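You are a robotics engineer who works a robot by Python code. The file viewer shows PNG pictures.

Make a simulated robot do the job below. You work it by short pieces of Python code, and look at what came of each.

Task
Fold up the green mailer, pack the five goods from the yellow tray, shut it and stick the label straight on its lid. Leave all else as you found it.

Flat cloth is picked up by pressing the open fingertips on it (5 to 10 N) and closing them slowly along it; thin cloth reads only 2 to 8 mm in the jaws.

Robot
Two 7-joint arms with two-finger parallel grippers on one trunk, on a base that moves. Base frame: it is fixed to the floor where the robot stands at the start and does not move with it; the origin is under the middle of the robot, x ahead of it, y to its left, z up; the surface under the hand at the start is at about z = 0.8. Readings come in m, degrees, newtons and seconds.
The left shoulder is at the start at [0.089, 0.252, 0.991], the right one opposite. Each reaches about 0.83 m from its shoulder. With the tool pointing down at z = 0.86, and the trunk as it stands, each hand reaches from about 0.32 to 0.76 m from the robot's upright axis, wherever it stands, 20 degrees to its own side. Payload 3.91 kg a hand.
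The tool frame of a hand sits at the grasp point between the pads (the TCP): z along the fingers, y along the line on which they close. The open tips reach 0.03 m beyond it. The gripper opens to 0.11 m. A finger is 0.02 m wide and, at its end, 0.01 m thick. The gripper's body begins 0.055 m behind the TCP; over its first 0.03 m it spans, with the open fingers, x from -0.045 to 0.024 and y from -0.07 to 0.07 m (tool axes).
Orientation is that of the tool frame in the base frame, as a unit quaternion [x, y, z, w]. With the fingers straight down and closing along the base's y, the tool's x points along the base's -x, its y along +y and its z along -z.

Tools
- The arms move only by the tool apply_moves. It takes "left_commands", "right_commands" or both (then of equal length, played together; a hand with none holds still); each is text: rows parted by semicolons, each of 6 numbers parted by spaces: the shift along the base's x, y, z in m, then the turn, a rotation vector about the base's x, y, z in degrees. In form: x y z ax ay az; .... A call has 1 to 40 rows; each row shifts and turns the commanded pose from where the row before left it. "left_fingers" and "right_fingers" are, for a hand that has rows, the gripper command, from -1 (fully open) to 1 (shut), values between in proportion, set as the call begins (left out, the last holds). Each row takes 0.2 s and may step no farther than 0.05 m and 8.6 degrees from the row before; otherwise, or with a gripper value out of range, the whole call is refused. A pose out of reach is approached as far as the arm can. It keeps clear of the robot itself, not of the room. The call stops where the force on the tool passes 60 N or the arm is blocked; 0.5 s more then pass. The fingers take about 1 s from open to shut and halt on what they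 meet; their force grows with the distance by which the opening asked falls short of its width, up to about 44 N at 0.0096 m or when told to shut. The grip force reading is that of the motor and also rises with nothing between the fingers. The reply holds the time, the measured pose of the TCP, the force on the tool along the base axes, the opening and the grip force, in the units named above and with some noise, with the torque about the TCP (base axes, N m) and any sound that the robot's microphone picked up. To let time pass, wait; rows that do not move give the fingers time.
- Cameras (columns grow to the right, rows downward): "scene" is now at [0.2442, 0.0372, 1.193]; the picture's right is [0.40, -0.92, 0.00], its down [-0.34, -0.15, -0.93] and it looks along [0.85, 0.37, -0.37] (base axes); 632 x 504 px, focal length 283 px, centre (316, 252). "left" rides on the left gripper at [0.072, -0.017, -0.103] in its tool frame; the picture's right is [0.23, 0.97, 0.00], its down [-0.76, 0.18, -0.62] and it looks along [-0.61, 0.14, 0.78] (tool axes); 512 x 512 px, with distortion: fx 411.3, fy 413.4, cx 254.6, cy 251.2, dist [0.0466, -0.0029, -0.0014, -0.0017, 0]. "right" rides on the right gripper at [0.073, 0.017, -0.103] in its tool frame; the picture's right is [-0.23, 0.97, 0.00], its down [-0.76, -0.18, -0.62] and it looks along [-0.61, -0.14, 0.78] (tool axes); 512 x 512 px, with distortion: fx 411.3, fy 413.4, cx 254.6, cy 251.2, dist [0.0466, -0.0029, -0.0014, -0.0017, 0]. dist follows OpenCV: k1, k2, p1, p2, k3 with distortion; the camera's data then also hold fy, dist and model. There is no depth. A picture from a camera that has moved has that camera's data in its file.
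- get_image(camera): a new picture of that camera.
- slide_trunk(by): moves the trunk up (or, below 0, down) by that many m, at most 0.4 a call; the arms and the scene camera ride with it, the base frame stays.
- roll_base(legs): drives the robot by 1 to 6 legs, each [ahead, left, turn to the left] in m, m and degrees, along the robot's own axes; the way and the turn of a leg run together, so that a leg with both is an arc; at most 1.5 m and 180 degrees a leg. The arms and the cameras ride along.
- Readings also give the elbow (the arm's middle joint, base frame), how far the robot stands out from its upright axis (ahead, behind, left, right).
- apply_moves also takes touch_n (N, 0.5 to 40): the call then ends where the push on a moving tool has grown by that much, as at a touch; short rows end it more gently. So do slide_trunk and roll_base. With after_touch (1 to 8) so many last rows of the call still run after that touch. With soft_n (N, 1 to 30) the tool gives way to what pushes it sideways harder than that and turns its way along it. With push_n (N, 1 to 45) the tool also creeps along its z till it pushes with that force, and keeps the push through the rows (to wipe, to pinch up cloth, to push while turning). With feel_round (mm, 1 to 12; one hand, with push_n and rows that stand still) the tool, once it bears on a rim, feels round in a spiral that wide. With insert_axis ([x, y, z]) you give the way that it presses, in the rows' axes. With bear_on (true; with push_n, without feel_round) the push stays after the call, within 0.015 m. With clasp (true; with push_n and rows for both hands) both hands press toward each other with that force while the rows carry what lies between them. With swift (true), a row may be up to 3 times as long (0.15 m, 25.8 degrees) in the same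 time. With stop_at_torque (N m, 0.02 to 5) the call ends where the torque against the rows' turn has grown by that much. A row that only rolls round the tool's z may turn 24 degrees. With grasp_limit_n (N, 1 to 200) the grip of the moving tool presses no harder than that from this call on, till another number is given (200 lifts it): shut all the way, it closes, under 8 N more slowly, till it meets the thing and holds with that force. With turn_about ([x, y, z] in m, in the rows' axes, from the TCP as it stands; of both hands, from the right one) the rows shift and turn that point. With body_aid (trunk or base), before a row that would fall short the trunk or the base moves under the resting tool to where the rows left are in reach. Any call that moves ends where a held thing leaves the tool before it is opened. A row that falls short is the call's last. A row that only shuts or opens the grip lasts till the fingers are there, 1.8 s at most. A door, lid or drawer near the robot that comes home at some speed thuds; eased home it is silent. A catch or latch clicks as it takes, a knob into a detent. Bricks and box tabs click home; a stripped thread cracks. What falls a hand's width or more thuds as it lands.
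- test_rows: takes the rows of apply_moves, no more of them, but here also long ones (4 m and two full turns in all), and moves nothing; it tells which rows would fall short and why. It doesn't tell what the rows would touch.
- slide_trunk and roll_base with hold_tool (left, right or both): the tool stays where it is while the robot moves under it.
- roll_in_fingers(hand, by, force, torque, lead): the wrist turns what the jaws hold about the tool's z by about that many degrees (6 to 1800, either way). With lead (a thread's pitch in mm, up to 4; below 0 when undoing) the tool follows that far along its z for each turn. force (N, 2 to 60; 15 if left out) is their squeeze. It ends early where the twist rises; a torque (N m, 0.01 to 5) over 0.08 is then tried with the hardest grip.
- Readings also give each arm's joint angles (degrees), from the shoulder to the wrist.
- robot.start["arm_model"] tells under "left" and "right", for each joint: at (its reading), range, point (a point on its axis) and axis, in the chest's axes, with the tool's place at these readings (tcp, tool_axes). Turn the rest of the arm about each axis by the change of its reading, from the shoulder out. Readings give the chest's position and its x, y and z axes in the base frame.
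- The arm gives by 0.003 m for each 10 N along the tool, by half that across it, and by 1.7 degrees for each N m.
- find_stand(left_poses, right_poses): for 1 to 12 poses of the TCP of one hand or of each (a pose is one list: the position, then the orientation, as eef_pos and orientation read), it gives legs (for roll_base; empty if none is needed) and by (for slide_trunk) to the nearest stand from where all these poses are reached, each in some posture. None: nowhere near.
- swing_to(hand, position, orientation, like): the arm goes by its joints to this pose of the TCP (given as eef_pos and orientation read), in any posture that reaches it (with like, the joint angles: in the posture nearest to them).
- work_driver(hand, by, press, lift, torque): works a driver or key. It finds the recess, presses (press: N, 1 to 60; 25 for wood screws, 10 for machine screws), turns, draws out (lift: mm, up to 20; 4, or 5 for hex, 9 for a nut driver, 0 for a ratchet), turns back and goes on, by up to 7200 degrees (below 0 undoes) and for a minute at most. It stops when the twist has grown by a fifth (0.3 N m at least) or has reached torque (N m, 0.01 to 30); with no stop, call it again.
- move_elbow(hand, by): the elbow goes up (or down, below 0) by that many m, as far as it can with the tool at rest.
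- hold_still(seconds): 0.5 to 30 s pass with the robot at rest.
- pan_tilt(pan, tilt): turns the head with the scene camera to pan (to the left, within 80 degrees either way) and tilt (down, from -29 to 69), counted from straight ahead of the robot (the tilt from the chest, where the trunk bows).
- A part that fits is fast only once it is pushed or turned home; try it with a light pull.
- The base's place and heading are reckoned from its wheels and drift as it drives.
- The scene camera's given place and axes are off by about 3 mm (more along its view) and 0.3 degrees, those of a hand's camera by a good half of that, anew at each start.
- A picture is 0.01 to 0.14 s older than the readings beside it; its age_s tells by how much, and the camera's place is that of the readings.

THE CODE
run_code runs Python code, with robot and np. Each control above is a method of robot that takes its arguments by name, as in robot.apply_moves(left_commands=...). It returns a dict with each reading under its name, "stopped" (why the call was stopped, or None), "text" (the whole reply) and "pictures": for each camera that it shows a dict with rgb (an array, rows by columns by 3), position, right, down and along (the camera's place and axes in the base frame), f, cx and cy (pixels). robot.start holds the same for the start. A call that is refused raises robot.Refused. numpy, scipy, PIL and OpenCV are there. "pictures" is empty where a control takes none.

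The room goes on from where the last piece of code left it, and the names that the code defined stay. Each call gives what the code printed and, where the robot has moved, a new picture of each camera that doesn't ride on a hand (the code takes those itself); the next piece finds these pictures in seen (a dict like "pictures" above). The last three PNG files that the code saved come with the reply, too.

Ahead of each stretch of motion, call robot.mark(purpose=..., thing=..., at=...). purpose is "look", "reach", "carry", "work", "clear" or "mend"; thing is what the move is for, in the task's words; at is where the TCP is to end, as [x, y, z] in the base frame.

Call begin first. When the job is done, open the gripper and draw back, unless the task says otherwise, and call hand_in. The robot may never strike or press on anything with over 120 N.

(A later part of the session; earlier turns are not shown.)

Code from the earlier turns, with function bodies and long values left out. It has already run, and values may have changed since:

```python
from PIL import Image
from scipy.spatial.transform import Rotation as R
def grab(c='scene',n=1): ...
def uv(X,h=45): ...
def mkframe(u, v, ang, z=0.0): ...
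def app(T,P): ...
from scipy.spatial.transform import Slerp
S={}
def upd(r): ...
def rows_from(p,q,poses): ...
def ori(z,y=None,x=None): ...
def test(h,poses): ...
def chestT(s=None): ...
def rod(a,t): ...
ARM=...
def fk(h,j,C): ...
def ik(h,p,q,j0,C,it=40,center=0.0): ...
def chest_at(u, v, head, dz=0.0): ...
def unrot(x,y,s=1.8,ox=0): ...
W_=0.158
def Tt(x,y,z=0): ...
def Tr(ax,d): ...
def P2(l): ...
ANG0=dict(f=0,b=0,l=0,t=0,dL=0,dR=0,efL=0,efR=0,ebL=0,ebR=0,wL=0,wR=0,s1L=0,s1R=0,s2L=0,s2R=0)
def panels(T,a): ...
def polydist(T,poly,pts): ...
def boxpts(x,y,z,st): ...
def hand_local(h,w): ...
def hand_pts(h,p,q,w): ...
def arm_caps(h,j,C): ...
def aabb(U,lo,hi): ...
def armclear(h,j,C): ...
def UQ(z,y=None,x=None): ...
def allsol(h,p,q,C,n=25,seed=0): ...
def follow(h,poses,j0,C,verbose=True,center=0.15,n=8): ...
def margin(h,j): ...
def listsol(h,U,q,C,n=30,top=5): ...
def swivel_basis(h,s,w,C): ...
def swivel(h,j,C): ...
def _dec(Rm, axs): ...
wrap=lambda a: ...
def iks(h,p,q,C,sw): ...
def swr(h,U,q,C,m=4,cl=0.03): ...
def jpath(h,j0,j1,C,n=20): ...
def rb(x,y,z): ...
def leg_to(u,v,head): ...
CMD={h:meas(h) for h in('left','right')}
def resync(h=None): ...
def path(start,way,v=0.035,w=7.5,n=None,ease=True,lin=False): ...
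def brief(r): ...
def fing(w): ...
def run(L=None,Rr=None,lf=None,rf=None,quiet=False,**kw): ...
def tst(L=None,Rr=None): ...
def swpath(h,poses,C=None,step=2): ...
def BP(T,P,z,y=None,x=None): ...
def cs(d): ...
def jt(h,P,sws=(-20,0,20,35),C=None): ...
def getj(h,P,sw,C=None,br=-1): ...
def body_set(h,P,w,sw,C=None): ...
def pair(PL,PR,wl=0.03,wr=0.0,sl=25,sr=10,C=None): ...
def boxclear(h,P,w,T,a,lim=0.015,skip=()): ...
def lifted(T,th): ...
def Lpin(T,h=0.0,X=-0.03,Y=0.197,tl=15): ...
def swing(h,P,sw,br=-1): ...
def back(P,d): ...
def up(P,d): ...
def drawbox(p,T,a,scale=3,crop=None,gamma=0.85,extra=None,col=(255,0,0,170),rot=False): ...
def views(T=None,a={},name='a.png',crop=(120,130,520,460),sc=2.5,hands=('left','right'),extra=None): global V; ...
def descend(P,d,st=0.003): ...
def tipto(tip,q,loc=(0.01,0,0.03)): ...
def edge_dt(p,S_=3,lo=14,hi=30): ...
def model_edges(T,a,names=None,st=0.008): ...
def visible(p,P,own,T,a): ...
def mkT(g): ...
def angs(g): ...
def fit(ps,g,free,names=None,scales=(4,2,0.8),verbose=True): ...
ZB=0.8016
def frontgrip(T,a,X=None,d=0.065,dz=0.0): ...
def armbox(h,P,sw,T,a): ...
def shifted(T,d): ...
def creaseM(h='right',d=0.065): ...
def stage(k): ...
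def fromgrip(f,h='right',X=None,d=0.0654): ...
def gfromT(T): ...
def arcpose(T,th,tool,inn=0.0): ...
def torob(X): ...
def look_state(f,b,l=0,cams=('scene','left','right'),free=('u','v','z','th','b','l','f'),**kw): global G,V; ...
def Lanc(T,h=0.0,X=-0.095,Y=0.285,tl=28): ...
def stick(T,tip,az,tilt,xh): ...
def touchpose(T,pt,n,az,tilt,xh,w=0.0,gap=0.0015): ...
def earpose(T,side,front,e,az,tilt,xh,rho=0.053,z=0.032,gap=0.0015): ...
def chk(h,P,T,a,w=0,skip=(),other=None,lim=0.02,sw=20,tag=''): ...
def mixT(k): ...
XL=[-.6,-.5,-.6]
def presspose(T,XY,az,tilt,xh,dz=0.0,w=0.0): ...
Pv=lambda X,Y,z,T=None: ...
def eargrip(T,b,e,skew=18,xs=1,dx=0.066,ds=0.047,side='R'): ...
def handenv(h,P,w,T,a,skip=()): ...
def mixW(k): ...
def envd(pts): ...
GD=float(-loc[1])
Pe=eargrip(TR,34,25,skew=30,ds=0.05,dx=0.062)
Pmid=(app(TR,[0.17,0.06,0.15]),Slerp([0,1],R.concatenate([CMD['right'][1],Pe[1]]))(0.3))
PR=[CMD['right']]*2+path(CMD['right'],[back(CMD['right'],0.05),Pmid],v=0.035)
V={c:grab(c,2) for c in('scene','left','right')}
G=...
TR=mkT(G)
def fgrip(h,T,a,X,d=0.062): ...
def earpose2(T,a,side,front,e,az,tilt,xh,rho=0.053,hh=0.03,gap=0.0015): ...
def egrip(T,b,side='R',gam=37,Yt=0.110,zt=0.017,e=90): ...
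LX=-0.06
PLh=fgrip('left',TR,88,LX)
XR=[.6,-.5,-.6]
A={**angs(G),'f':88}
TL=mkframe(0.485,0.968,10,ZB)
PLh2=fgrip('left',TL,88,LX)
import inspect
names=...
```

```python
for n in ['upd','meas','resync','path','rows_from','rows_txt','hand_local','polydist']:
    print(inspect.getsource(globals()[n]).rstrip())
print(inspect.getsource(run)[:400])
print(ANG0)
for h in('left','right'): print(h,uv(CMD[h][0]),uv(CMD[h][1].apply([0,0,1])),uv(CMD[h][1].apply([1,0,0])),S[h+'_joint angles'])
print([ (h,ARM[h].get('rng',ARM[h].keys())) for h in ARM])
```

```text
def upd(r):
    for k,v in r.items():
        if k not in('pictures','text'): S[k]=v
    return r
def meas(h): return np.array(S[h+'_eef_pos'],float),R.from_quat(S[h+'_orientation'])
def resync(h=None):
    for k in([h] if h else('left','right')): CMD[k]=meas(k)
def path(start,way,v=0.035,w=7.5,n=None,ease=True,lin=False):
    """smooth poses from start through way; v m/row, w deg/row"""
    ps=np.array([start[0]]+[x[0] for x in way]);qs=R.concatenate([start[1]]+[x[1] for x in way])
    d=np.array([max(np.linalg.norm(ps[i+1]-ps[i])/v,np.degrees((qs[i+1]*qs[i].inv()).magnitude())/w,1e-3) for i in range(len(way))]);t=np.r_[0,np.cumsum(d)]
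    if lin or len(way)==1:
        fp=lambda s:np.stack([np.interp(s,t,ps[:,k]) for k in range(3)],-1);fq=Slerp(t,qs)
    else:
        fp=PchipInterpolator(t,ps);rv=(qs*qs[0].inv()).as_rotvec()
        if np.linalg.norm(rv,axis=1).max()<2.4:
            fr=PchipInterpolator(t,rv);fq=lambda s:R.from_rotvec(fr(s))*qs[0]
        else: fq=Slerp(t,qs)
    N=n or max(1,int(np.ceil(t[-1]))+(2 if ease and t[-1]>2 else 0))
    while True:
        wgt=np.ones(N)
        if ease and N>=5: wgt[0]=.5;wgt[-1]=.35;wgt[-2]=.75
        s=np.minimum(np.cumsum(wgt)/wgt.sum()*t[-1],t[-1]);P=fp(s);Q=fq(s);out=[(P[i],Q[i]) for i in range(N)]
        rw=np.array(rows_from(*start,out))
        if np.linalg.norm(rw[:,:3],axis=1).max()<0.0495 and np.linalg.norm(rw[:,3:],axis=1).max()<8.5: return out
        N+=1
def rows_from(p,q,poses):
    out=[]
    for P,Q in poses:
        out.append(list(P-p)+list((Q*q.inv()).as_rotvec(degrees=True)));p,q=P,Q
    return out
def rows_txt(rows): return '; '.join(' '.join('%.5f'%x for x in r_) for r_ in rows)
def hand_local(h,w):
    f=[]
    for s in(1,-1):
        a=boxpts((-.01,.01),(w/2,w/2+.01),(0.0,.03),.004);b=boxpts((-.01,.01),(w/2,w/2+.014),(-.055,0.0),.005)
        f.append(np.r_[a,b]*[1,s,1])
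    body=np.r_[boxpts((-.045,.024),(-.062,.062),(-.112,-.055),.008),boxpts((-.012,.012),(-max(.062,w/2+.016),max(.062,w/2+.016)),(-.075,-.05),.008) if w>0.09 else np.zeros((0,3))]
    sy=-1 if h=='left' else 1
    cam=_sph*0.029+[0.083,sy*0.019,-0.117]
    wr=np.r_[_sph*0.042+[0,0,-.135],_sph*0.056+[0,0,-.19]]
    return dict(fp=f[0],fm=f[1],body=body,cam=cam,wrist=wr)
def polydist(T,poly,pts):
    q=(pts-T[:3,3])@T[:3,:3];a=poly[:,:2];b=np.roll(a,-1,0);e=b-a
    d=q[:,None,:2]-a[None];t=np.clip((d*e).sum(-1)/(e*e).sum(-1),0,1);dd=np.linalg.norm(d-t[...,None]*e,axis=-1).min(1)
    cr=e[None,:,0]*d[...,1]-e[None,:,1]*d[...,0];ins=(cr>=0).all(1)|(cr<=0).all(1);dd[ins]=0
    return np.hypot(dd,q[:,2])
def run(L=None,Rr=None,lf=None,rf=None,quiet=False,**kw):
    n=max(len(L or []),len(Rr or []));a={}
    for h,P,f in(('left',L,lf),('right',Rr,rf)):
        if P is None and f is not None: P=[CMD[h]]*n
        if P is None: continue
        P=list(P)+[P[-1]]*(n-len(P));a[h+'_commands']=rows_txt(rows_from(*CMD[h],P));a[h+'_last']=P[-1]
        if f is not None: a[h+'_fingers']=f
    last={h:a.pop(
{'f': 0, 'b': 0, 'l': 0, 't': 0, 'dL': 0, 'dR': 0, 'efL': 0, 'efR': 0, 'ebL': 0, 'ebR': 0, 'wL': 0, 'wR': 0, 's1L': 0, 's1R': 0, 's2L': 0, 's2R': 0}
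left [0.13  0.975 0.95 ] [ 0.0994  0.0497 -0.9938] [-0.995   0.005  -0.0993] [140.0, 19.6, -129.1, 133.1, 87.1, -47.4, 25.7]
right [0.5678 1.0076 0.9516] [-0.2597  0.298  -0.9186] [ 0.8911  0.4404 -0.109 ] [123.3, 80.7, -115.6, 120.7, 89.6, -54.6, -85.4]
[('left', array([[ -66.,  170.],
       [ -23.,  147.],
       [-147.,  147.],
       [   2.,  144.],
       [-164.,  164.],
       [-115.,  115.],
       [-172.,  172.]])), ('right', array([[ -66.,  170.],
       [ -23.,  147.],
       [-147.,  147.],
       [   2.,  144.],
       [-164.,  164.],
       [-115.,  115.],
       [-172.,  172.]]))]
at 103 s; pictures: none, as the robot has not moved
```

```python
G=fit([V[c] for c in V],G,['u','v','ang','f','b','l'],scales=(2,0.8))
TR=mkT(G);A=angs(G)
for (u_,v_,an) in[(0.485,0.968,10),(0.465,0.968,10),(0.45,0.968,10),(0.45,0.975,14)]:
    T=mkframe(u_,v_,an,ZB);print('--',u_,v_,an)
    for X in(-0.06,-0.09):
        P=fgrip('left',T,88,X);print('  grip',X,swr('left',uv(P[0]),P[1],chestT()))
    P=egrip(T,90);print('  R ear',swr('right',uv(P[0]),P[1],chestT()))
    P=egrip(T,40);print('  R ear40',swr('right',uv(P[0]),P[1],chestT()))
    P=stick(T,[-0.262,0.008,-0.022],185,42,XL);print('  scoop',swr('left',uv(P[0]),P[1],chestT()),uv(app(T,[-.271,0,0])).round(3))
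    a={'f':88,'b':90}
    for e,az in((0,178),(90,200),(130,215)):
        P=earpose2(T,a,'L',False,e,az,35,XL);print('  ebL',e,swr('left',uv(P[0]),P[1],chestT()))
    P=BP(T,[-.118,.079,.05],[0,0,-1],x=[0,-1,0]);print('  straddle',swr('left',uv(P[0]),P[1],chestT()))
for X in(-0.06,-0.09):
    P=fgrip('left',TR,G['f'],X);chk('left',P,TR,A,0.03,tag='now %.2f'%X)
```

```text
{'u': 0.3875, 'v': 0.9794, 'ang': -10.4, 'f': 72.7, 'b': 42.3, 'l': -4.6} med 4.01 inl 0.29 1323
-- 0.485 0.968 10
  grip -0.06 ..........|.|..........
  grip -0.09 .......###|.|..........
  R ear kkkkkk##bb|#|###XXX....
  R ear40 .......###|#|####......
  scoop ##########|#|###....... [0.218 0.921 0.802]
  ebL 0 ##########|#|####......
  ebL 90 ##########|#|#####.....
  ebL 130 .#########|#|#####.....
  straddle ....######|#|###.......
-- 0.465 0.968 10
  grip -0.06 ..........|.|..........
  grip -0.09 .....#####|#|#.........
  R ear kkkkkk##bb|#|###XXX....
  R ear40 .......###|#|####......
  scoop ##########|#|##........ [0.198 0.921 0.802]
  ebL 0 cccccccccc|c|cccc......
  ebL 90 ##########|#|#####.....
  ebL 130 .#########|#|#####.....
  straddle ....######|#|####......
-- 0.45 0.968 10
  grip -0.06 ......####|#|..........
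  grip -0.09 .....#####|#|##........
  R ear kkkkkk##bb|#|###XXX....
  R ear40 .......###|#|####......
  scoop ##########|#|##........ [0.183 0.921 0.802]
  ebL 0 cccccccccc|c|cccc......
  ebL 90 ##########|#|#####.....
  ebL 130 ##########|#|#####.....
  straddle .....#####|#|####......
-- 0.45 0.975 14
  grip -0.06 ......####|#|..........
  grip -0.09 .....#####|#|##........
  R ear kkkkkk##bb|#|###XXX....
  R ear40 .......###|#|####......
  scoop ##########|#|##........ [0.187 0.909 0.802]
  ebL 0 ##########|#|####......
  ebL 90 ##########|#|#####.....
  ebL 130 ##########|#|#####.....
  straddle .....#####|#|#####.....
now -0.06 [0.325 0.972 0.861] .....#####|#|###....... [ 69. -70.  27.] None ['fp-front 15', 'fm-front 15']
now -0.09 [0.296 0.978 0.861] ......####|#|####...... [ 67. -70.  29.] None ['fp-front 15', 'fm-front 15']
at 103 s; pictures: none, as the robot has not moved
```

```python
def fgrip2(T,a,X,lean=18,d=0.060):
    c,s=cs(a);cl,sl=cs(lean);dn=np.array([0,c,-s]);z=cl*dn+sl*np.array([1,0,0]);x=-cl*np.array([1,0,0])+sl*dn
    return BP(T,[X,-d*c,d*s],z,x=x)
LX=-0.055
for T,t in((TR,'now'),(TL,'TL')):
    for f in(72,88): chk('left',fgrip2(T,f,LX),T,{**A,'f':f},0.003,skip=('front',),tag=t+str(f))
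A['f']=88
PL=fgrip2(TR,88,LX)
EF=[earpose2(TR,A,'R',True,e,az,28,[.7,-.3,-.5]) for e,az in((0,-35),(22,-30),(45,-25),(68,-18),(90,-10),(110,-3),(130,5))]
for P,e in zip(EF,(0,22,45,68,90,110,130)): chk('right',P,TR,{**A,'efR':e},0,skip=('efR',),other=PL,sw=12,tag='ef%d'%e)
A2={**A,'efR':65,'b':38,'l':1}
EBp=((0,5,45,.066,.05),(30,0,42,.056,.045),(60,-8,38,.055,.04),(90,-15,32,.053,.04),(130,-25,25,.053,.04))
EB=[earpose2(TR,A2,'R',False,e,az,ti,XR,rho,hh) for e,az,ti,rho,hh in EBp]
for P,e in zip(EB,EBp): chk('right',P,TR,{**A2,'ebR':e[0]},0,skip=('ebR',),other=PL,sw=12,tag='eb%d'%e[0])
im=drawbox(V['right'],TR,A,2);im2=drawbox(V['right'],TR,{**A,'b':34,'l':6},2,col=(0,0,255,170))
o=Image.new('RGB',(2048,1024));o.paste(im,(0,0));o.paste(im2,(1024,0));o.save('a.png')
```

```text
now72 [0.33  0.971 0.859] ##########|#|#####..... [ 53. -55.  35.] None []
now88 [0.333 0.987 0.862] .#########|#|#####..... [ 81. -46.  12.] None []
TL72 [0.434 0.94  0.859] ......###.|.|.......... [ 51. -75.  42.] None []
TL88 [0.431 0.956 0.862] ....######|#|#......... [ 79. -51.  37.] None []
ef0 [0.563 0.924 0.858] ...kkk####|#|#XXXXXXX.. [ 76. -42. -30.] 0.169 []
ef22 [0.569 0.945 0.858] ....kk####|#|##XXXXX... [ 84. -43. -35.] 0.174 []
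ef45 [0.566 0.968 0.859] ....k###bb|#|##XXXXX... [ 89. -44. -38.] 0.169 []
ef68 [0.553 0.989 0.86 ] ....k###bb|#|##XXXXX... [ 94. -46. -39.] 0.155 []
ef90 [0.539 1.002 0.86 ] ....k###bb|#|##XXXX.... [ 99. -48. -40.] 0.142 []
ef110 [0.522 1.008 0.86 ] ....k###b#|#|###XXX.... [101. -50. -40.] 0.126 []
ef130 [0.503 1.008 0.86 ] ....k###b#|#|###XXX.... [103. -52. -39.] 0.109 []
eb0 [0.627 1.145 0.845] .#########|#|#####..... [140. -82. -79.] 0.237 ['fp-wood 18', 'fm-wood 14']
eb30 [0.611 1.125 0.864] ...#######|#|####.X.... [136. -68. -69.] 0.229 []
eb60 [0.59  1.107 0.882] ...#######|#|###XXX.... [128. -57. -57.] 0.198 []
eb90 [0.559 1.103 0.893] ...#######|#|###XXX.... [114. -50. -39.] 0.159 []
eb130 [0.516 1.114 0.889] ...#######|#|###XX..... [ 97. -48. -17.] 0.11 []
at 103 s; pictures: none, as the robot has not moved
```

View /a.png

```text
The path /a.png does not exist. Please provide a valid path.
```

```python
im=drawbox(V['right'],TR,A,1.5,(0,0,512,345));im2=drawbox(V['right'],TR,{**A,'b':34,'l':6},1.5,(0,0,512,345),col=(0,0,255,170))
s1=drawbox(V['scene'],TR,A,4,(270,230,462,330));s2=drawbox(V['scene'],TR,{**A,'b':34,'l':6},4,(270,230,462,330),col=(0,0,255,170))
o=Image.new('RGB',(1536,920));o.paste(im,(0,0));o.paste(im2,(768,0));o.paste(s1,(0,520));o.paste(s2,(768,520));o.save('b.png')
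```

```text
at 103 s; pictures: b.png
```

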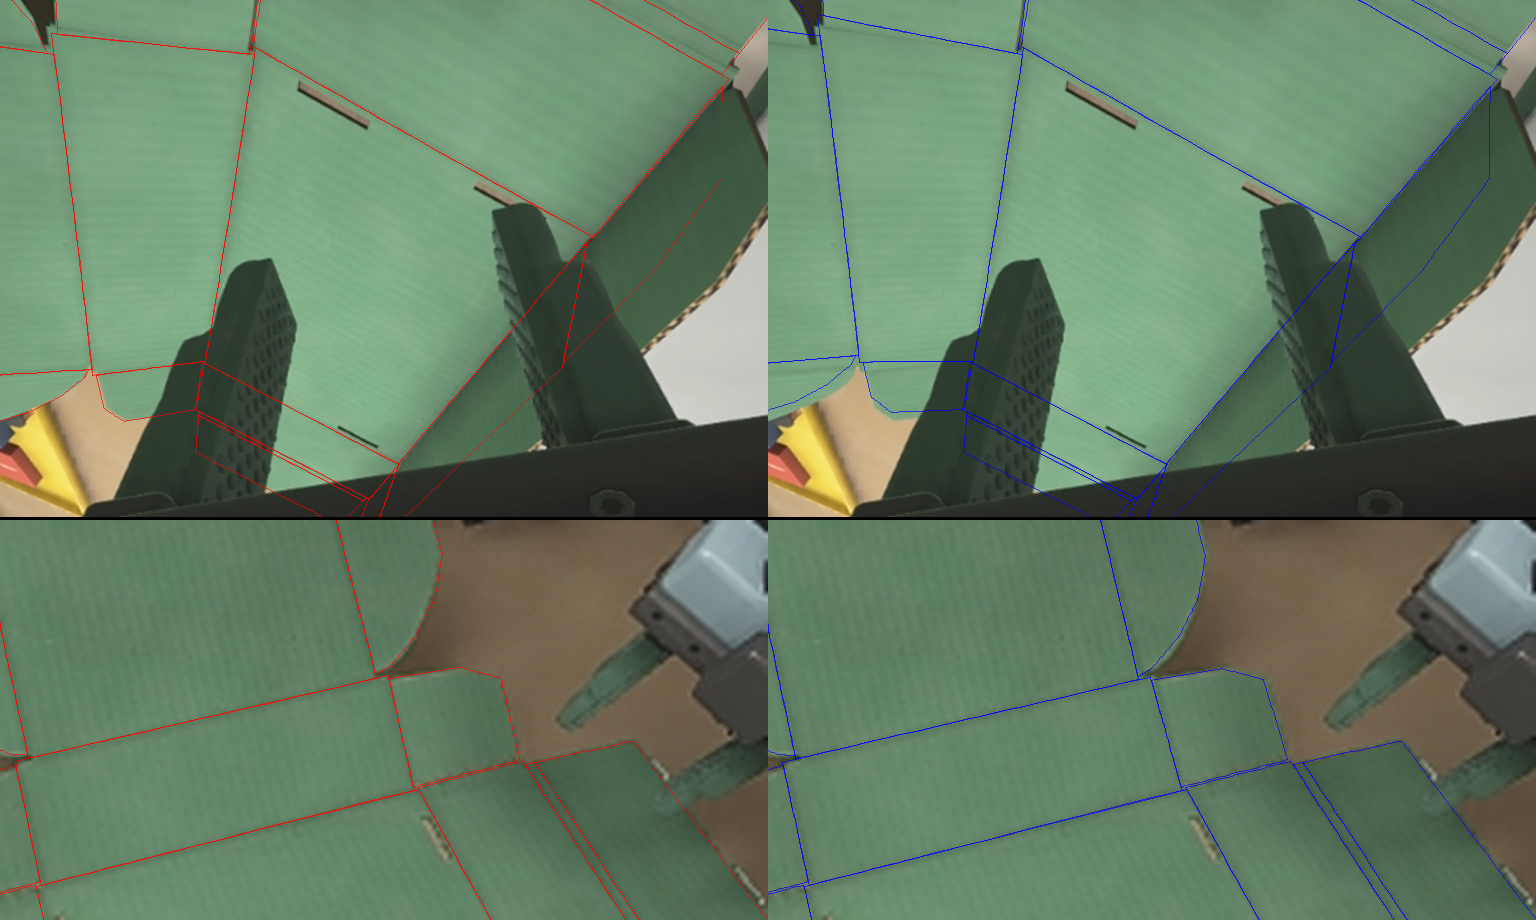

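```python
G0=dict(G)
Pg=fgrip2(TR,G['f'],LX)
Lp=path(CMD['left'],[up(back(Pg,0.06),0.02),back(Pg,0.045),Pg],v=0.035)
Rpre=up(earpose2(TR,{**A,'f':73},'R',True,0,-35,28,[.7,-.3,-.5],gap=0.010),0.0)
Rp=path(CMD['right'],[up(Rpre,0.075),Rpre],n=len(Lp))
print(len(Lp),len(Rp),tst(Lp,Rp))
a={**A,'f':73}
for i in range(len(Lp)): print(i,boxclear('left',Lp[i],0.04,TR,a,0.012),boxclear('right',Rp[i],0.0 if i>3 else 0.04,TR,a,0.012))
```

```text
10 17 every row is in reach
0 [] []
1 [] []
2 [] []
3 [] []
4 [] []
5 [] []
6 [] []
7 [] []
8 [] []
9 [] []
at 103 s; pictures: scene
```

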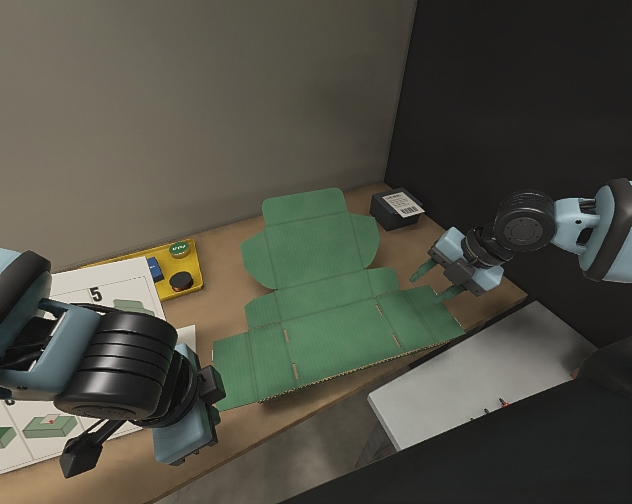

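```python
Rp=path(CMD['right'],[up(Rpre,0.075),Rpre],w=8.2)
Lp=path(CMD['left'],[up(back(Pg,0.06),0.02),back(Pg,0.045),Pg],n=len(Rp)-2)
bad=[(i,boxclear('right',P,0.0,TR,a,0.007)) for i,P in enumerate(Rp)];print([b for b in bad if b[1]],len(Rp))
robot.mark(purpose='reach',thing='front wall and front right ear of the green mailer',at=[float(x) for x in Pg[0]])
r=run(Lp,Rp,lf=fing(0.036),rf=1)
views(TR,a)
```

```text
[(14, ['fm-efR 0']), (15, ['fm-efR 6']), (16, ['fm-efR 6'])] 17
t=106.6 stopped=None
 l [0.3295 0.974  0.8591] dcmd [-0.7  2.1  0.2] 0.1deg F(uv) [ 0.  -1.  -1.3] T(uv) [ 0.01  0.04 -0.03] w 0.0359 ff 0.2 | j [ 118.   -8. -124.  107.   56.  -47.   40.] sw 30 card 0.152
 r [0.5603 0.9068 0.8481] dcmd [ 0.3 -1.6 -2. ] 0.2deg F(uv) [-0.1 -0.  -0.1] T(uv) [-0.01  0.04 -0.01] w 0.0001 ff 33.9 | j [ 112.   92. -128.  129.   74.  -35.  -27.] sw 20 wall 0.069
 EXTRA: left joints allow a turn about the tool's z of: [30.0, -200.0] | right joints allow a turn about the tool's z of: [200.0, -140.0] chest z 1.196
at 107 s; pictures: scene, a.png
```

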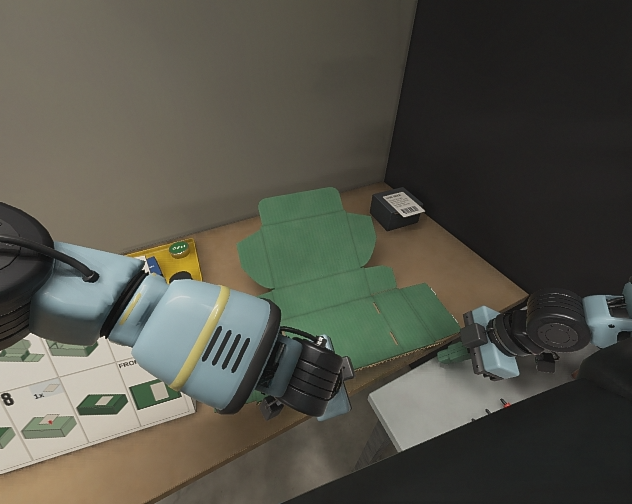

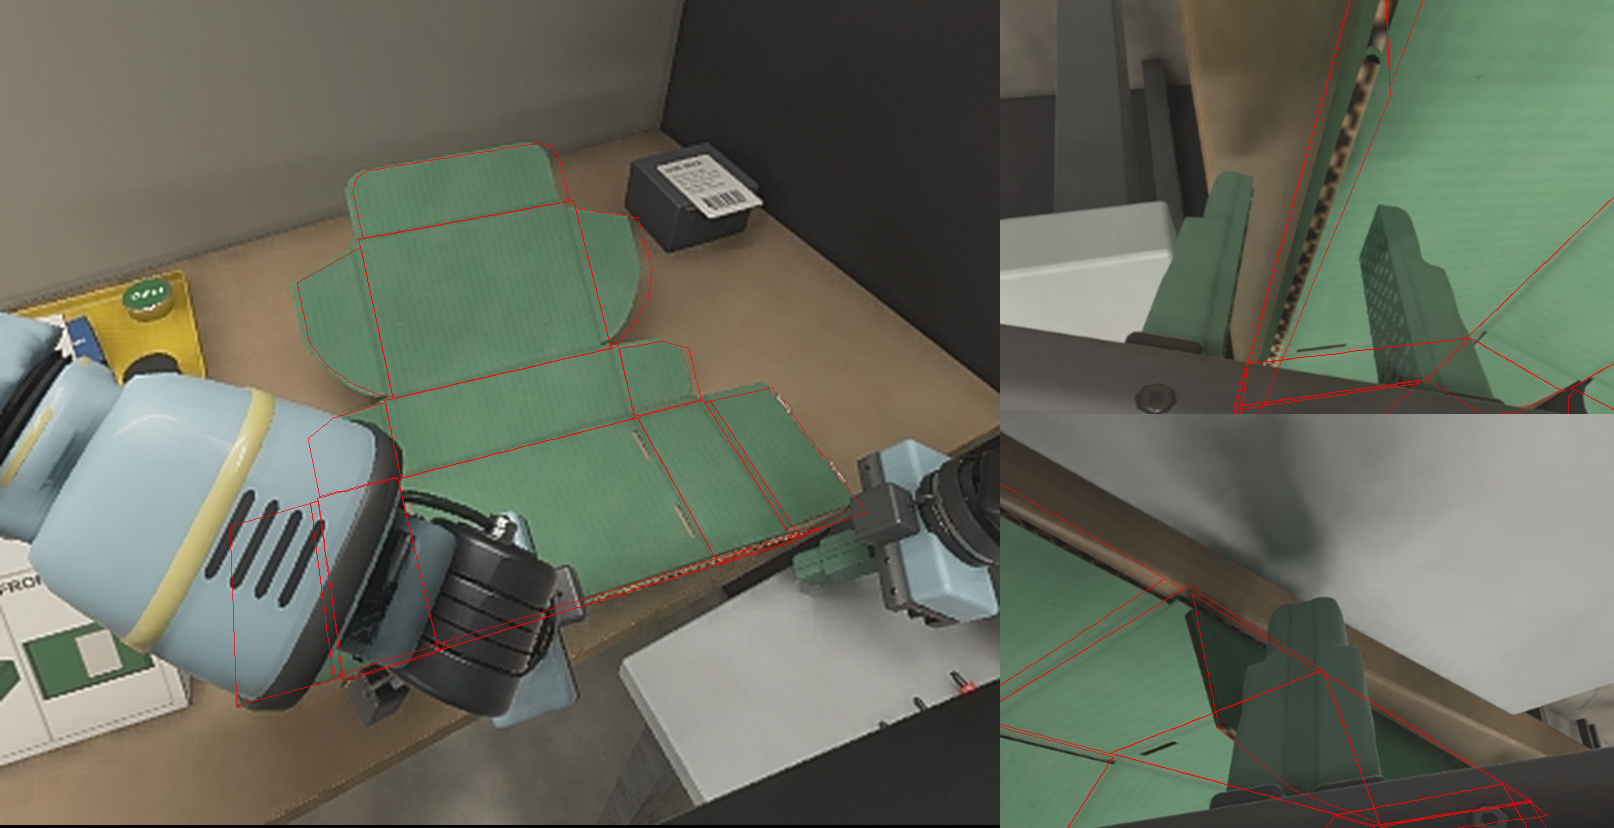

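```python
def rd():
    r=upd(robot.get_image(camera='scene'));return r
G=fit([V['scene']],G,['u','v','ang','b'],names=['lid','tuck','dL','dR','ebR','iR','wR','sR'],scales=(4,2,0.8))
G=fit([V[c] for c in V],G,['u','v','ang','f','b','l'],scales=(2,0.8))
views(mkT(G),angs(G),'b.png')
```

```text
{'u': 0.3876, 'v': 0.9835, 'ang': -9.2, 'b': 41.8} med 4.81 inl 0.37 431
{'u': 0.386, 'v': 0.9864, 'ang': -9.6, 'f': 65.8, 'b': 42.7, 'l': -6.4} med 6.59 inl 0.29 860
at 107 s; pictures: b.png
```

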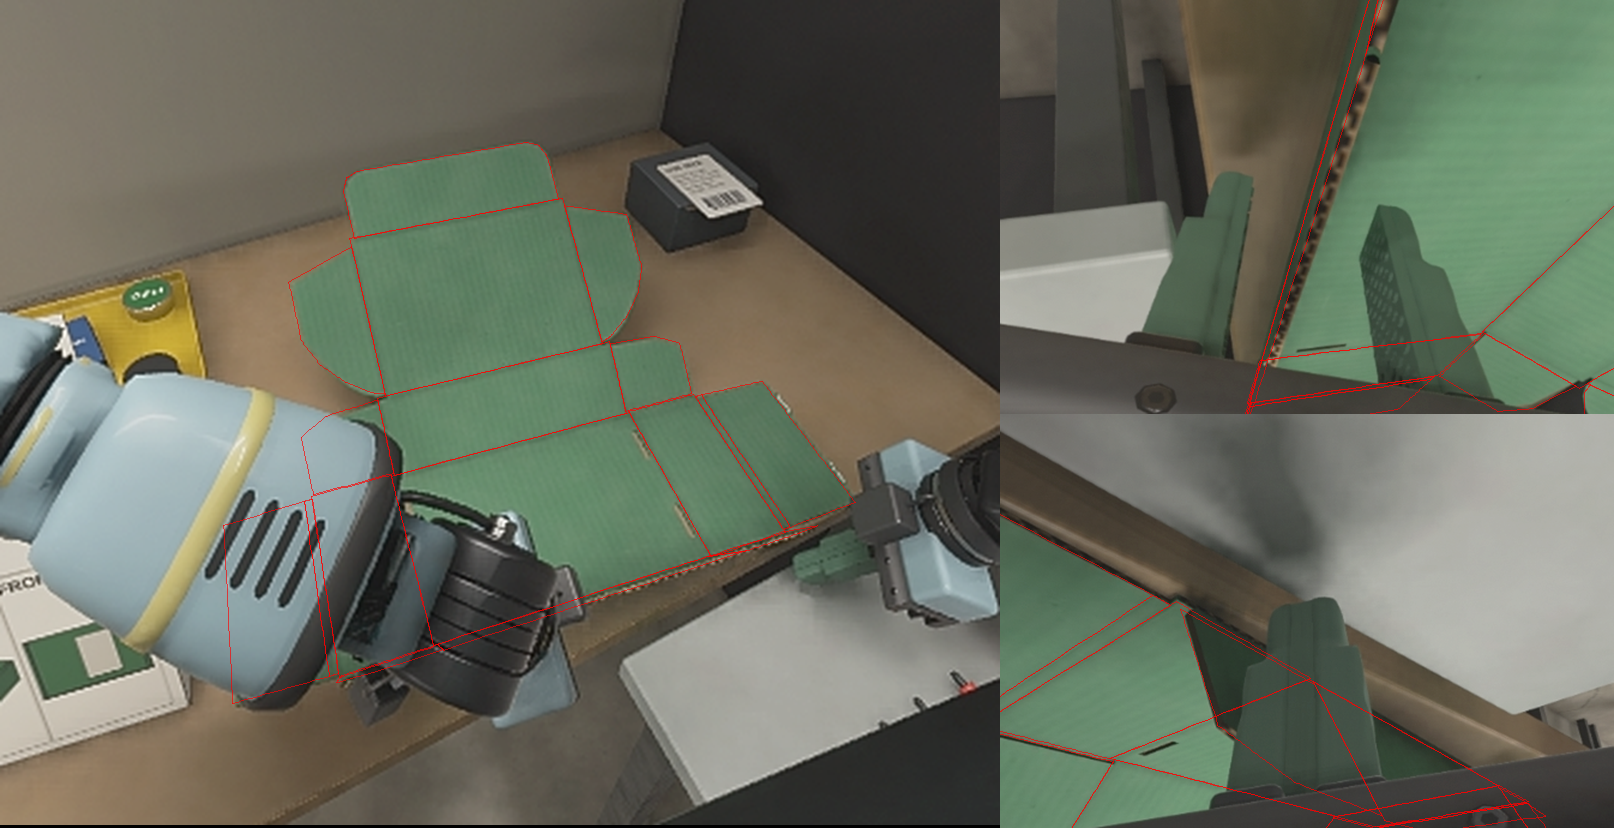

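```python
robot.mark(purpose='work',thing='front wall of the green mailer',at=[float(x) for x in fgrip2(TR,88,LX)[0]])
r=run([CMD['left']],lf=1,grasp_limit_n=40)
r=run([fgrip2(TR,f,LX) for f in(77,83,88)])
G.update(u=G0['u'],v=G0['v'],ang=G0['ang'],f=88)
views(mkT(G),angs(G),'a.png')
G=fit([V[c] for c in V],G,['u','v','ang','f','b','l'],scales=(2,0.8))
```

```text
t=107.3 stopped=None
 l [0.3298 0.9743 0.8592] dcmd [-0.4  2.4  0.3] 0.3deg F(uv) [-0.1  0.6  1. ] T(uv) [ 0.04 -0.08  0.05] w 0.0026 ff 43.7 | j [ 118.   -8. -124.  107.   55.  -47.   40.] sw 30 card 0.152
 r [0.5611 0.9073 0.8485] dcmd [ 1.1 -1.1 -1.6] 0.2deg F(uv) [-0.9 -0.2  0.2] T(uv) [ 0.   -0.03  0.01] w 0.0001 ff 34.0 | j [ 112.   93. -128.  129.   74.  -35.  -27.] sw 20 wall 0.069
 EXTRA: left joints allow a turn about the tool's z of: [30.0, -200.0] chest z 1.196
t=108.3 stopped=None
 l [0.334  0.9892 0.8633] dcmd [0.9 1.9 1.7] 0.4deg F(uv) [ 0.  -0.4 -0.1] T(uv) [-0.01 -0.01 -0.01] w 0.0024 ff 44.2 | j [ 117.   -4. -122.   98.   86.  -40.   12.] sw 28 card 0.124
 r [0.561  0.9074 0.8484] dcmd [ 1.  -1.  -1.7] 0.4deg F(uv) [ 0.  -0.1 -0.4] T(uv) [-0.01 -0.01  0.03] w 0.0001 ff 34.2 | j [ 112.   93. -128.  129.   74.  -35.  -27.] sw 20 wall 0.069
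 EXTRA: left joints allow a turn about the tool's z of: [180.0, -160.0] chest z 1.196
{'u': 0.3857, 'v': 0.9801, 'ang': -10.5, 'f': 88.2, 'b': 43.1, 'l': -6.1} med 3.44 inl 0.37 760
at 108 s; pictures: scene, a.png
```

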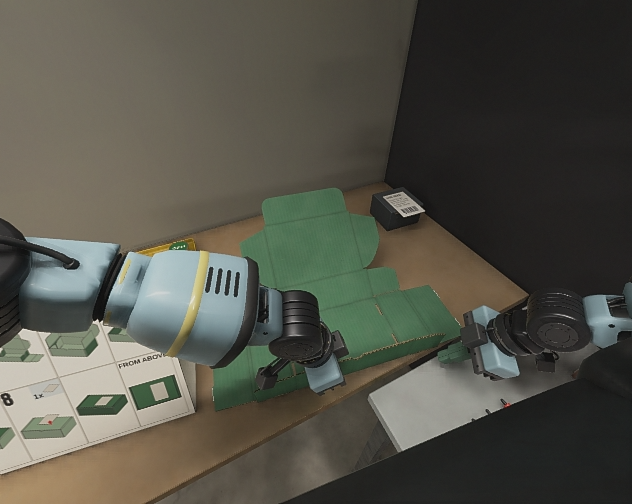

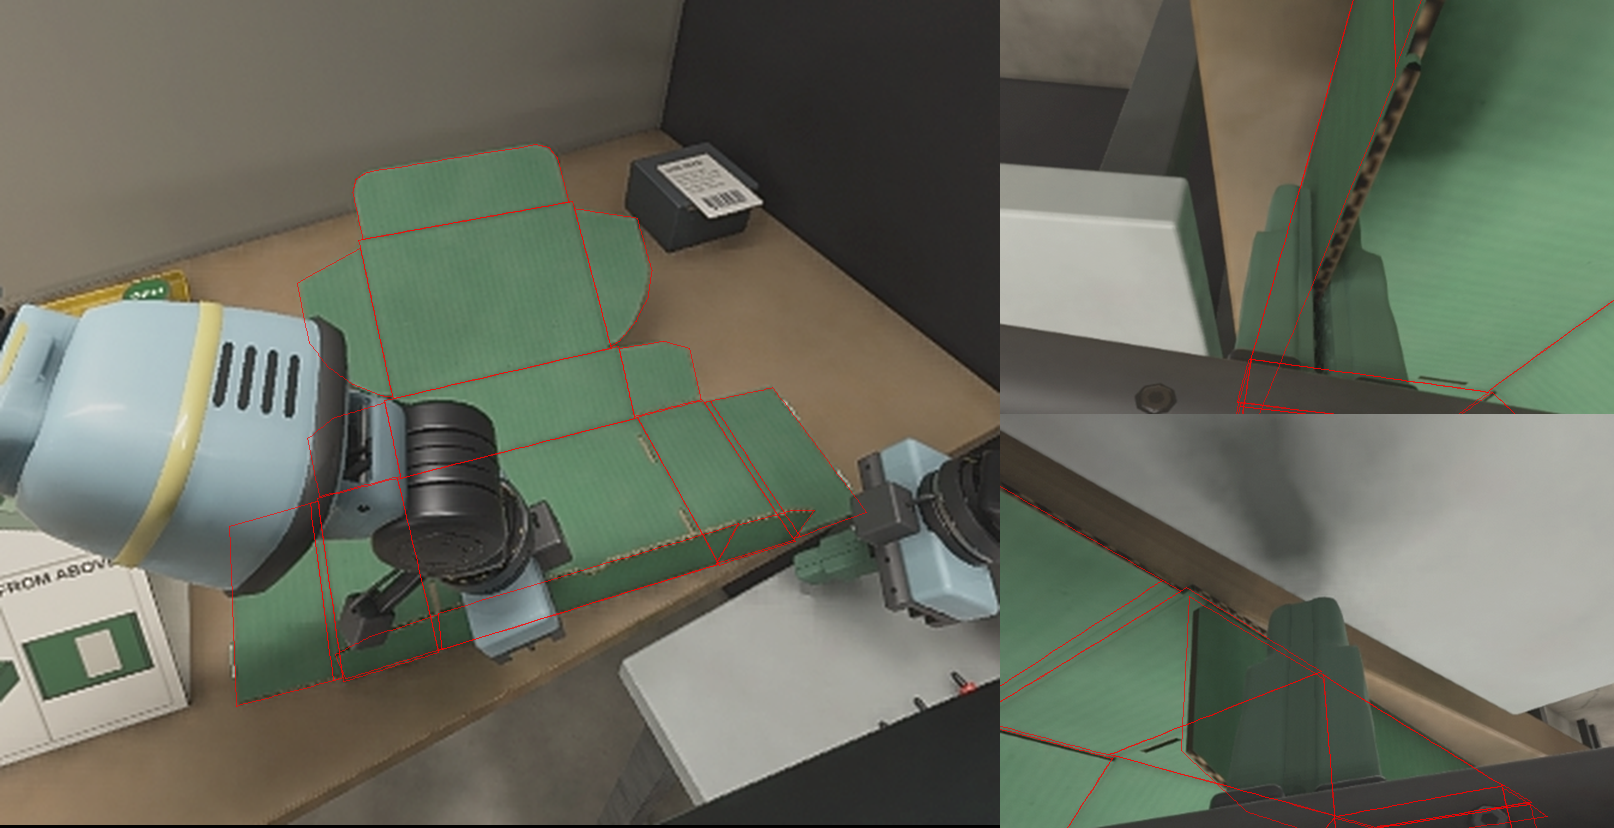

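```python
TR=mkT(G);A=angs(G)
def clr(h,Ps,w,T,a,lim=0.006,skip=()):
    o=[(i,boxclear(h,P,w,T,a,lim,skip)) for i,P in enumerate(Ps)];return [x for x in o if x[1]]
EF=[earpose2(TR,A,'R',True,e,az,28,[.7,-.3,-.5]) for e,az in((0,-35),(22,-30),(45,-25),(68,-18),(90,-10),(110,-3),(130,5))]
Rp=path(CMD['right'],EF,v=0.016)
print(len(Rp),clr('right',Rp,0,TR,A,skip=('efR',)))
assert not clr('right',Rp,0,TR,A,skip=('efR',))
robot.mark(purpose='work',thing='front right ear of the green mailer',at=[float(x) for x in Rp[-1][0]])
r=run(None,Rp)
A['efR']=130
views(TR,A,'a.png')
```

```text
12 []
t=111.1 stopped=None
 l [0.3338 0.989  0.8635] dcmd [0.8 1.7 1.9] 0.4deg F(uv) [-2.  -0.7 -0.1] T(uv) [ 0.05 -0.13  0.15] w 0.0024 ff 43.5 | j [ 117.   -4. -122.   98.   86.  -40.   13.] sw 28 card 0.125
 r [0.5004 1.0085 0.8589] dcmd [-0.4 -0.2 -0.7] 0.3deg F(uv) [ 1.8 -1.   0.1] T(uv) [-0.02 -0.04  0.02] w 0.0001 ff 33.6 | j [ 110.   65. -118.  108.  108.  -47.  -41.] sw 19 wall 0.087
 EXTRA: right joints allow a turn about the tool's z of: [220.0, -130.0] chest z 1.196
at 111 s; pictures: scene, a.png
```

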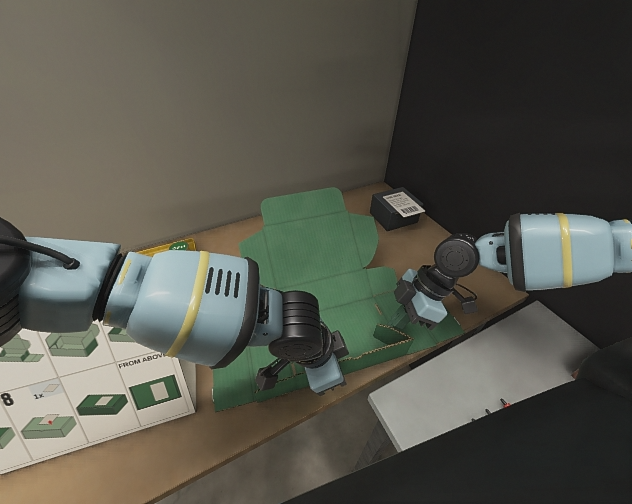

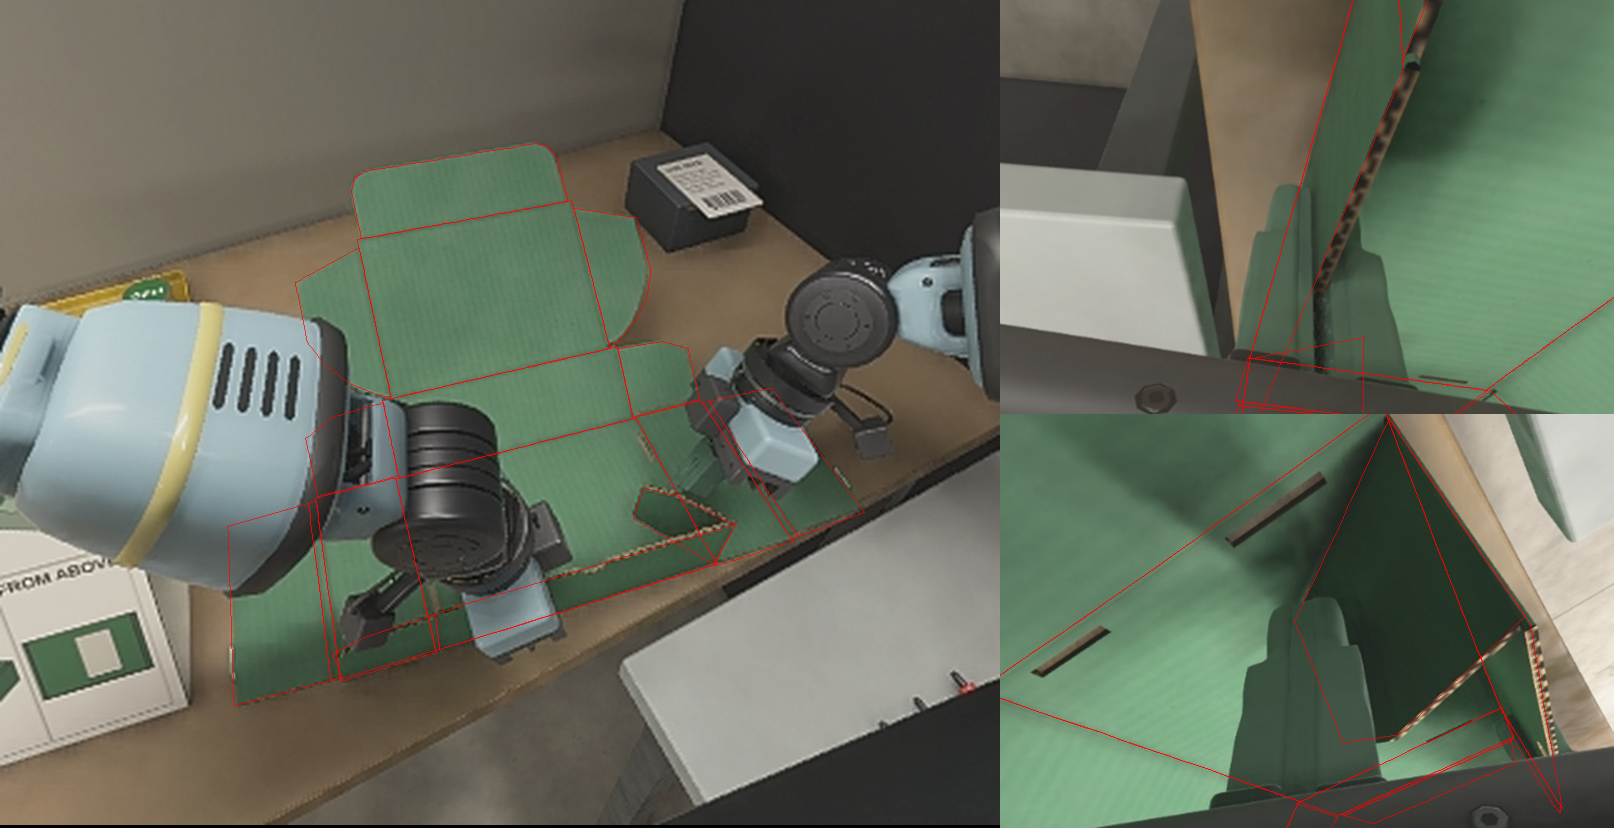

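```python
A2={**A,'efR':65}
EBp=((0,5,45,.066,.05),(30,0,42,.056,.045),(60,-8,38,.055,.04),(90,-15,32,.053,.04),(112,-20,28,.053,.04),(132,-25,25,.053,.04))
EB=[earpose2(TR,A2,'R',False,e,az,ti,XR,rho,hh) for e,az,ti,rho,hh in EBp]
def tip(P,T): return (np.linalg.inv(T)@np.r_[P[0]+P[1].apply([0,0,.03]),1])[:3]
for P,e in zip(EB,EBp): print(e[0],tip(P,TR).round(3),boxclear('right',P,0,TR,{**A2,'ebR':e[0]},0.012))
t0=tip(EB[0],TR)
W=[stick(TR,[.135,.078,.036],5,32,[.65,-.4,-.55]),stick(TR,[.20,.13,.034],5,40,XR),stick(TR,[.218,t0[1]-.012,t0[2]+.002],5,45,XR),stick(TR,[.205,t0[1]+.003,t0[2]-.002],5,45,XR)]
Rp=path(CMD['right'],W,v=0.03)
print(len(Rp),clr('right',Rp,0,TR,A2,0.01),tst(None,Rp))
```

```text
0 [0.184 0.201 0.027] ['fp-ebR 0', 'fm-ebR 5']
30 [0.173 0.18  0.043] ['fp-ebR 0', 'fm-ebR 8']
60 [0.158 0.16  0.057] ['fp-ebR 1', 'fm-ebR 9']
90 [0.131 0.151 0.066] ['fp-ebR 1', 'fm-ebR 6']
112 [0.108 0.151 0.066] ['fp-ebR 1', 'fm-ebR 4']
132 [0.088 0.157 0.06 ] ['fp-ebR 1', 'fm-ebR 2']
10 [(0, ['fp-efR 7', 'fm-efR 9']), (1, ['fp-efR 1', 'fm-efR 3']), (2, ['fp-efR 6']), (9, ['fp-ebR 5'])] every row is in reach
at 111 s; pictures: scene
```

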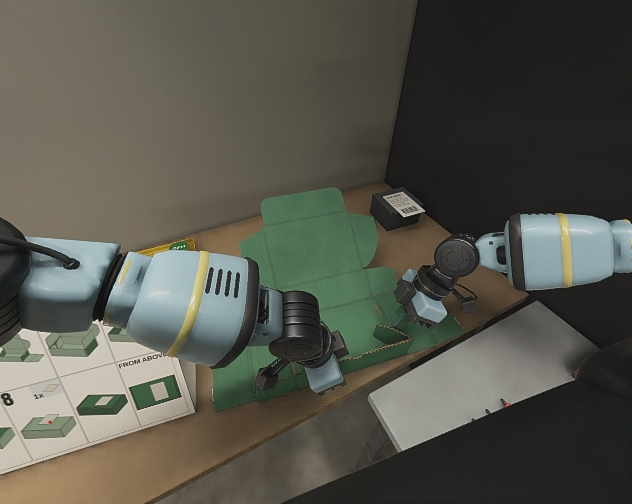

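```python
EBp=((0,5,45,.066,.046),(30,0,42,.056,.042),(60,-8,38,.055,.036),(90,-15,32,.053,.035),(112,-20,28,.053,.036),(132,-25,25,.053,.038))
EB=[earpose2(TR,A2,'R',False,e,az,ti,XR,rho,hh) for e,az,ti,rho,hh in EBp]
E0=earpose2(TR,A2,'R',False,0,5,45,XR,.072,.046,gap=0.006);t0=tip(E0,TR);print(t0)
W=[stick(TR,[.135,.080,.036],5,32,[.65,-.4,-.55]),stick(TR,[.20,.13,.032],5,40,XR),stick(TR,[.216,t0[1]-.014,t0[2]+.002],5,45,XR),E0]
Rp=path(CMD['right'],W,v=0.03)
c=clr('right',Rp,0,TR,A2,0.005,skip=('efR',));print(len(Rp),c)
assert all(i>=len(Rp)-2 for i,_ in c)
robot.mark(purpose='reach',thing='back right ear of the green mailer',at=[float(x) for x in E0[0]])
r=run(None,Rp)
views(TR,A2,'a.png')
```

```text
[0.19   0.2016 0.0207]
10 [(8, ['fp-ebR 2']), (9, ['fp-ebR 0'])]
t=113.7 stopped=None
 l [0.3328 0.9885 0.8624] dcmd [-0.3  1.2  0.8] 0.9deg F(uv) [-3.5 -0.8  0.6] T(uv) [ 0.04 -0.08  0.49] w 0.0024 ff 44.0 | j [ 118.   -4. -122.   98.   85.  -40.   14.] sw 28 card 0.125
 r [0.6333 1.1416 0.8443] dcmd [ 2.9 -0.1  0.8] 0.3deg F(uv) [3.7 0.1 0. ] T(uv) [ 0.01 -0.01 -0.02] w 0.0001 ff 33.6 | j [ 90.  42. -92.  34. 139. -83. -80.] sw 12 wall 0.063
 EXTRA: right joints allow a turn about the tool's z of: [250.0, -90.0] chest z 1.196
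at 114 s; pictures: scene, a.png
```

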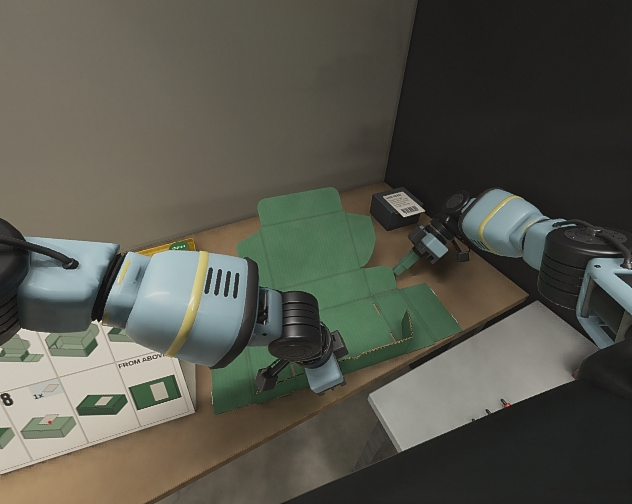

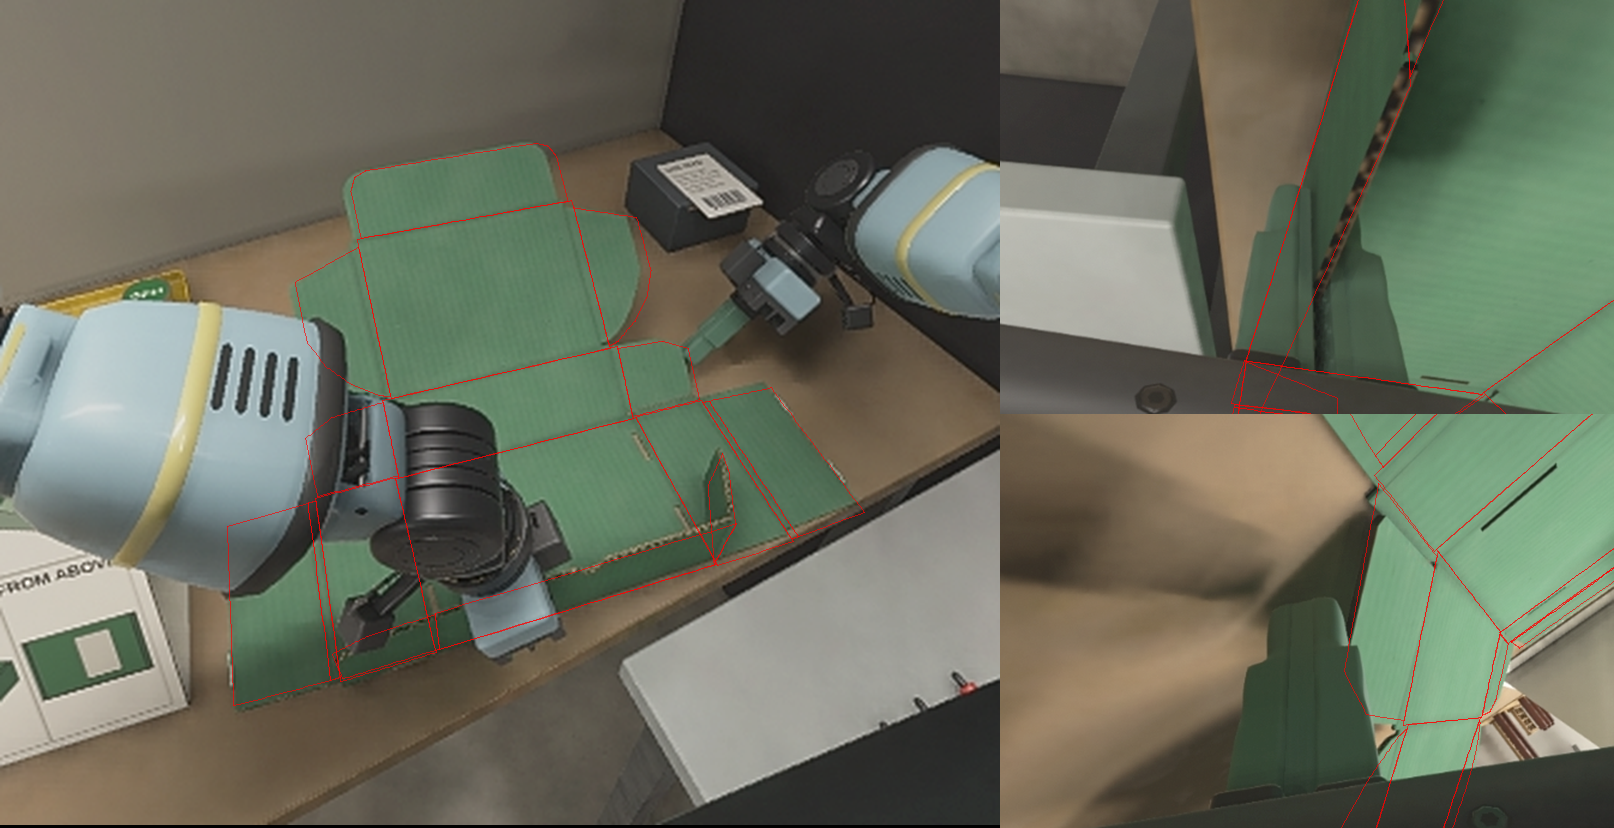

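```python
Bf=panels(TR,A2)['back'][0];nB=Bf[:3,2];xB=Bf[:3,0]
def arcoff(e,r_=0.074,out=0.003): return xB*((r_+out)*cs(e)[0]-r_)+nB*(r_+out)*cs(e)[1]
P0=CMD['right'];W=[(P0[0]+arcoff(7),P0[1]),(P0[0]+arcoff(18,out=0.002),P0[1])]+EB[1:]
for w_ in W: print(tip(w_,TR).round(3))
Rp=path(P0,W,v=0.016)
print(len(Rp),clr('right',Rp,0,TR,{**A2},0.005,skip=('ebR',)))
robot.mark(purpose='work',thing='back right ear of the green mailer',at=[float(x) for x in Rp[-1][0]])
r=run(None,Rp)
A2['ebR']=132
views(TR,A2,'a.png')
```

```text
[0.192 0.195 0.028]
[0.188 0.186 0.038]
[0.173 0.178 0.041]
[0.158 0.157 0.054]
[0.131 0.147 0.063]
[0.108 0.148 0.063]
[0.088 0.155 0.058]
12 []
t=116.5 stopped=None
 l [0.3339 0.9898 0.8616] dcmd [0.9 2.5 0. ] 0.4deg F(uv) [-2.1  0.2  0.4] T(uv) [ 0.06 -0.01  0.12] w 0.0024 ff 43.6 | j [ 117.   -4. -122.   98.   86.  -39.   12.] sw 28 card 0.124
 r [0.5128 1.1106 0.8859] dcmd [ 1.7  1.2 -1.3] 0.3deg F(uv) [-0.2 -0.2 -0.1] T(uv) [-0.03  0.01  0.02] w 0.0001 ff 33.5 | j [ 106.   58. -106.   99.   96.  -48.  -15.] sw 12 wall 0.106
 EXTRA: right joints allow a turn about the tool's z of: [190.0, -150.0] chest z 1.196
at 116 s; pictures: scene, a.png
```

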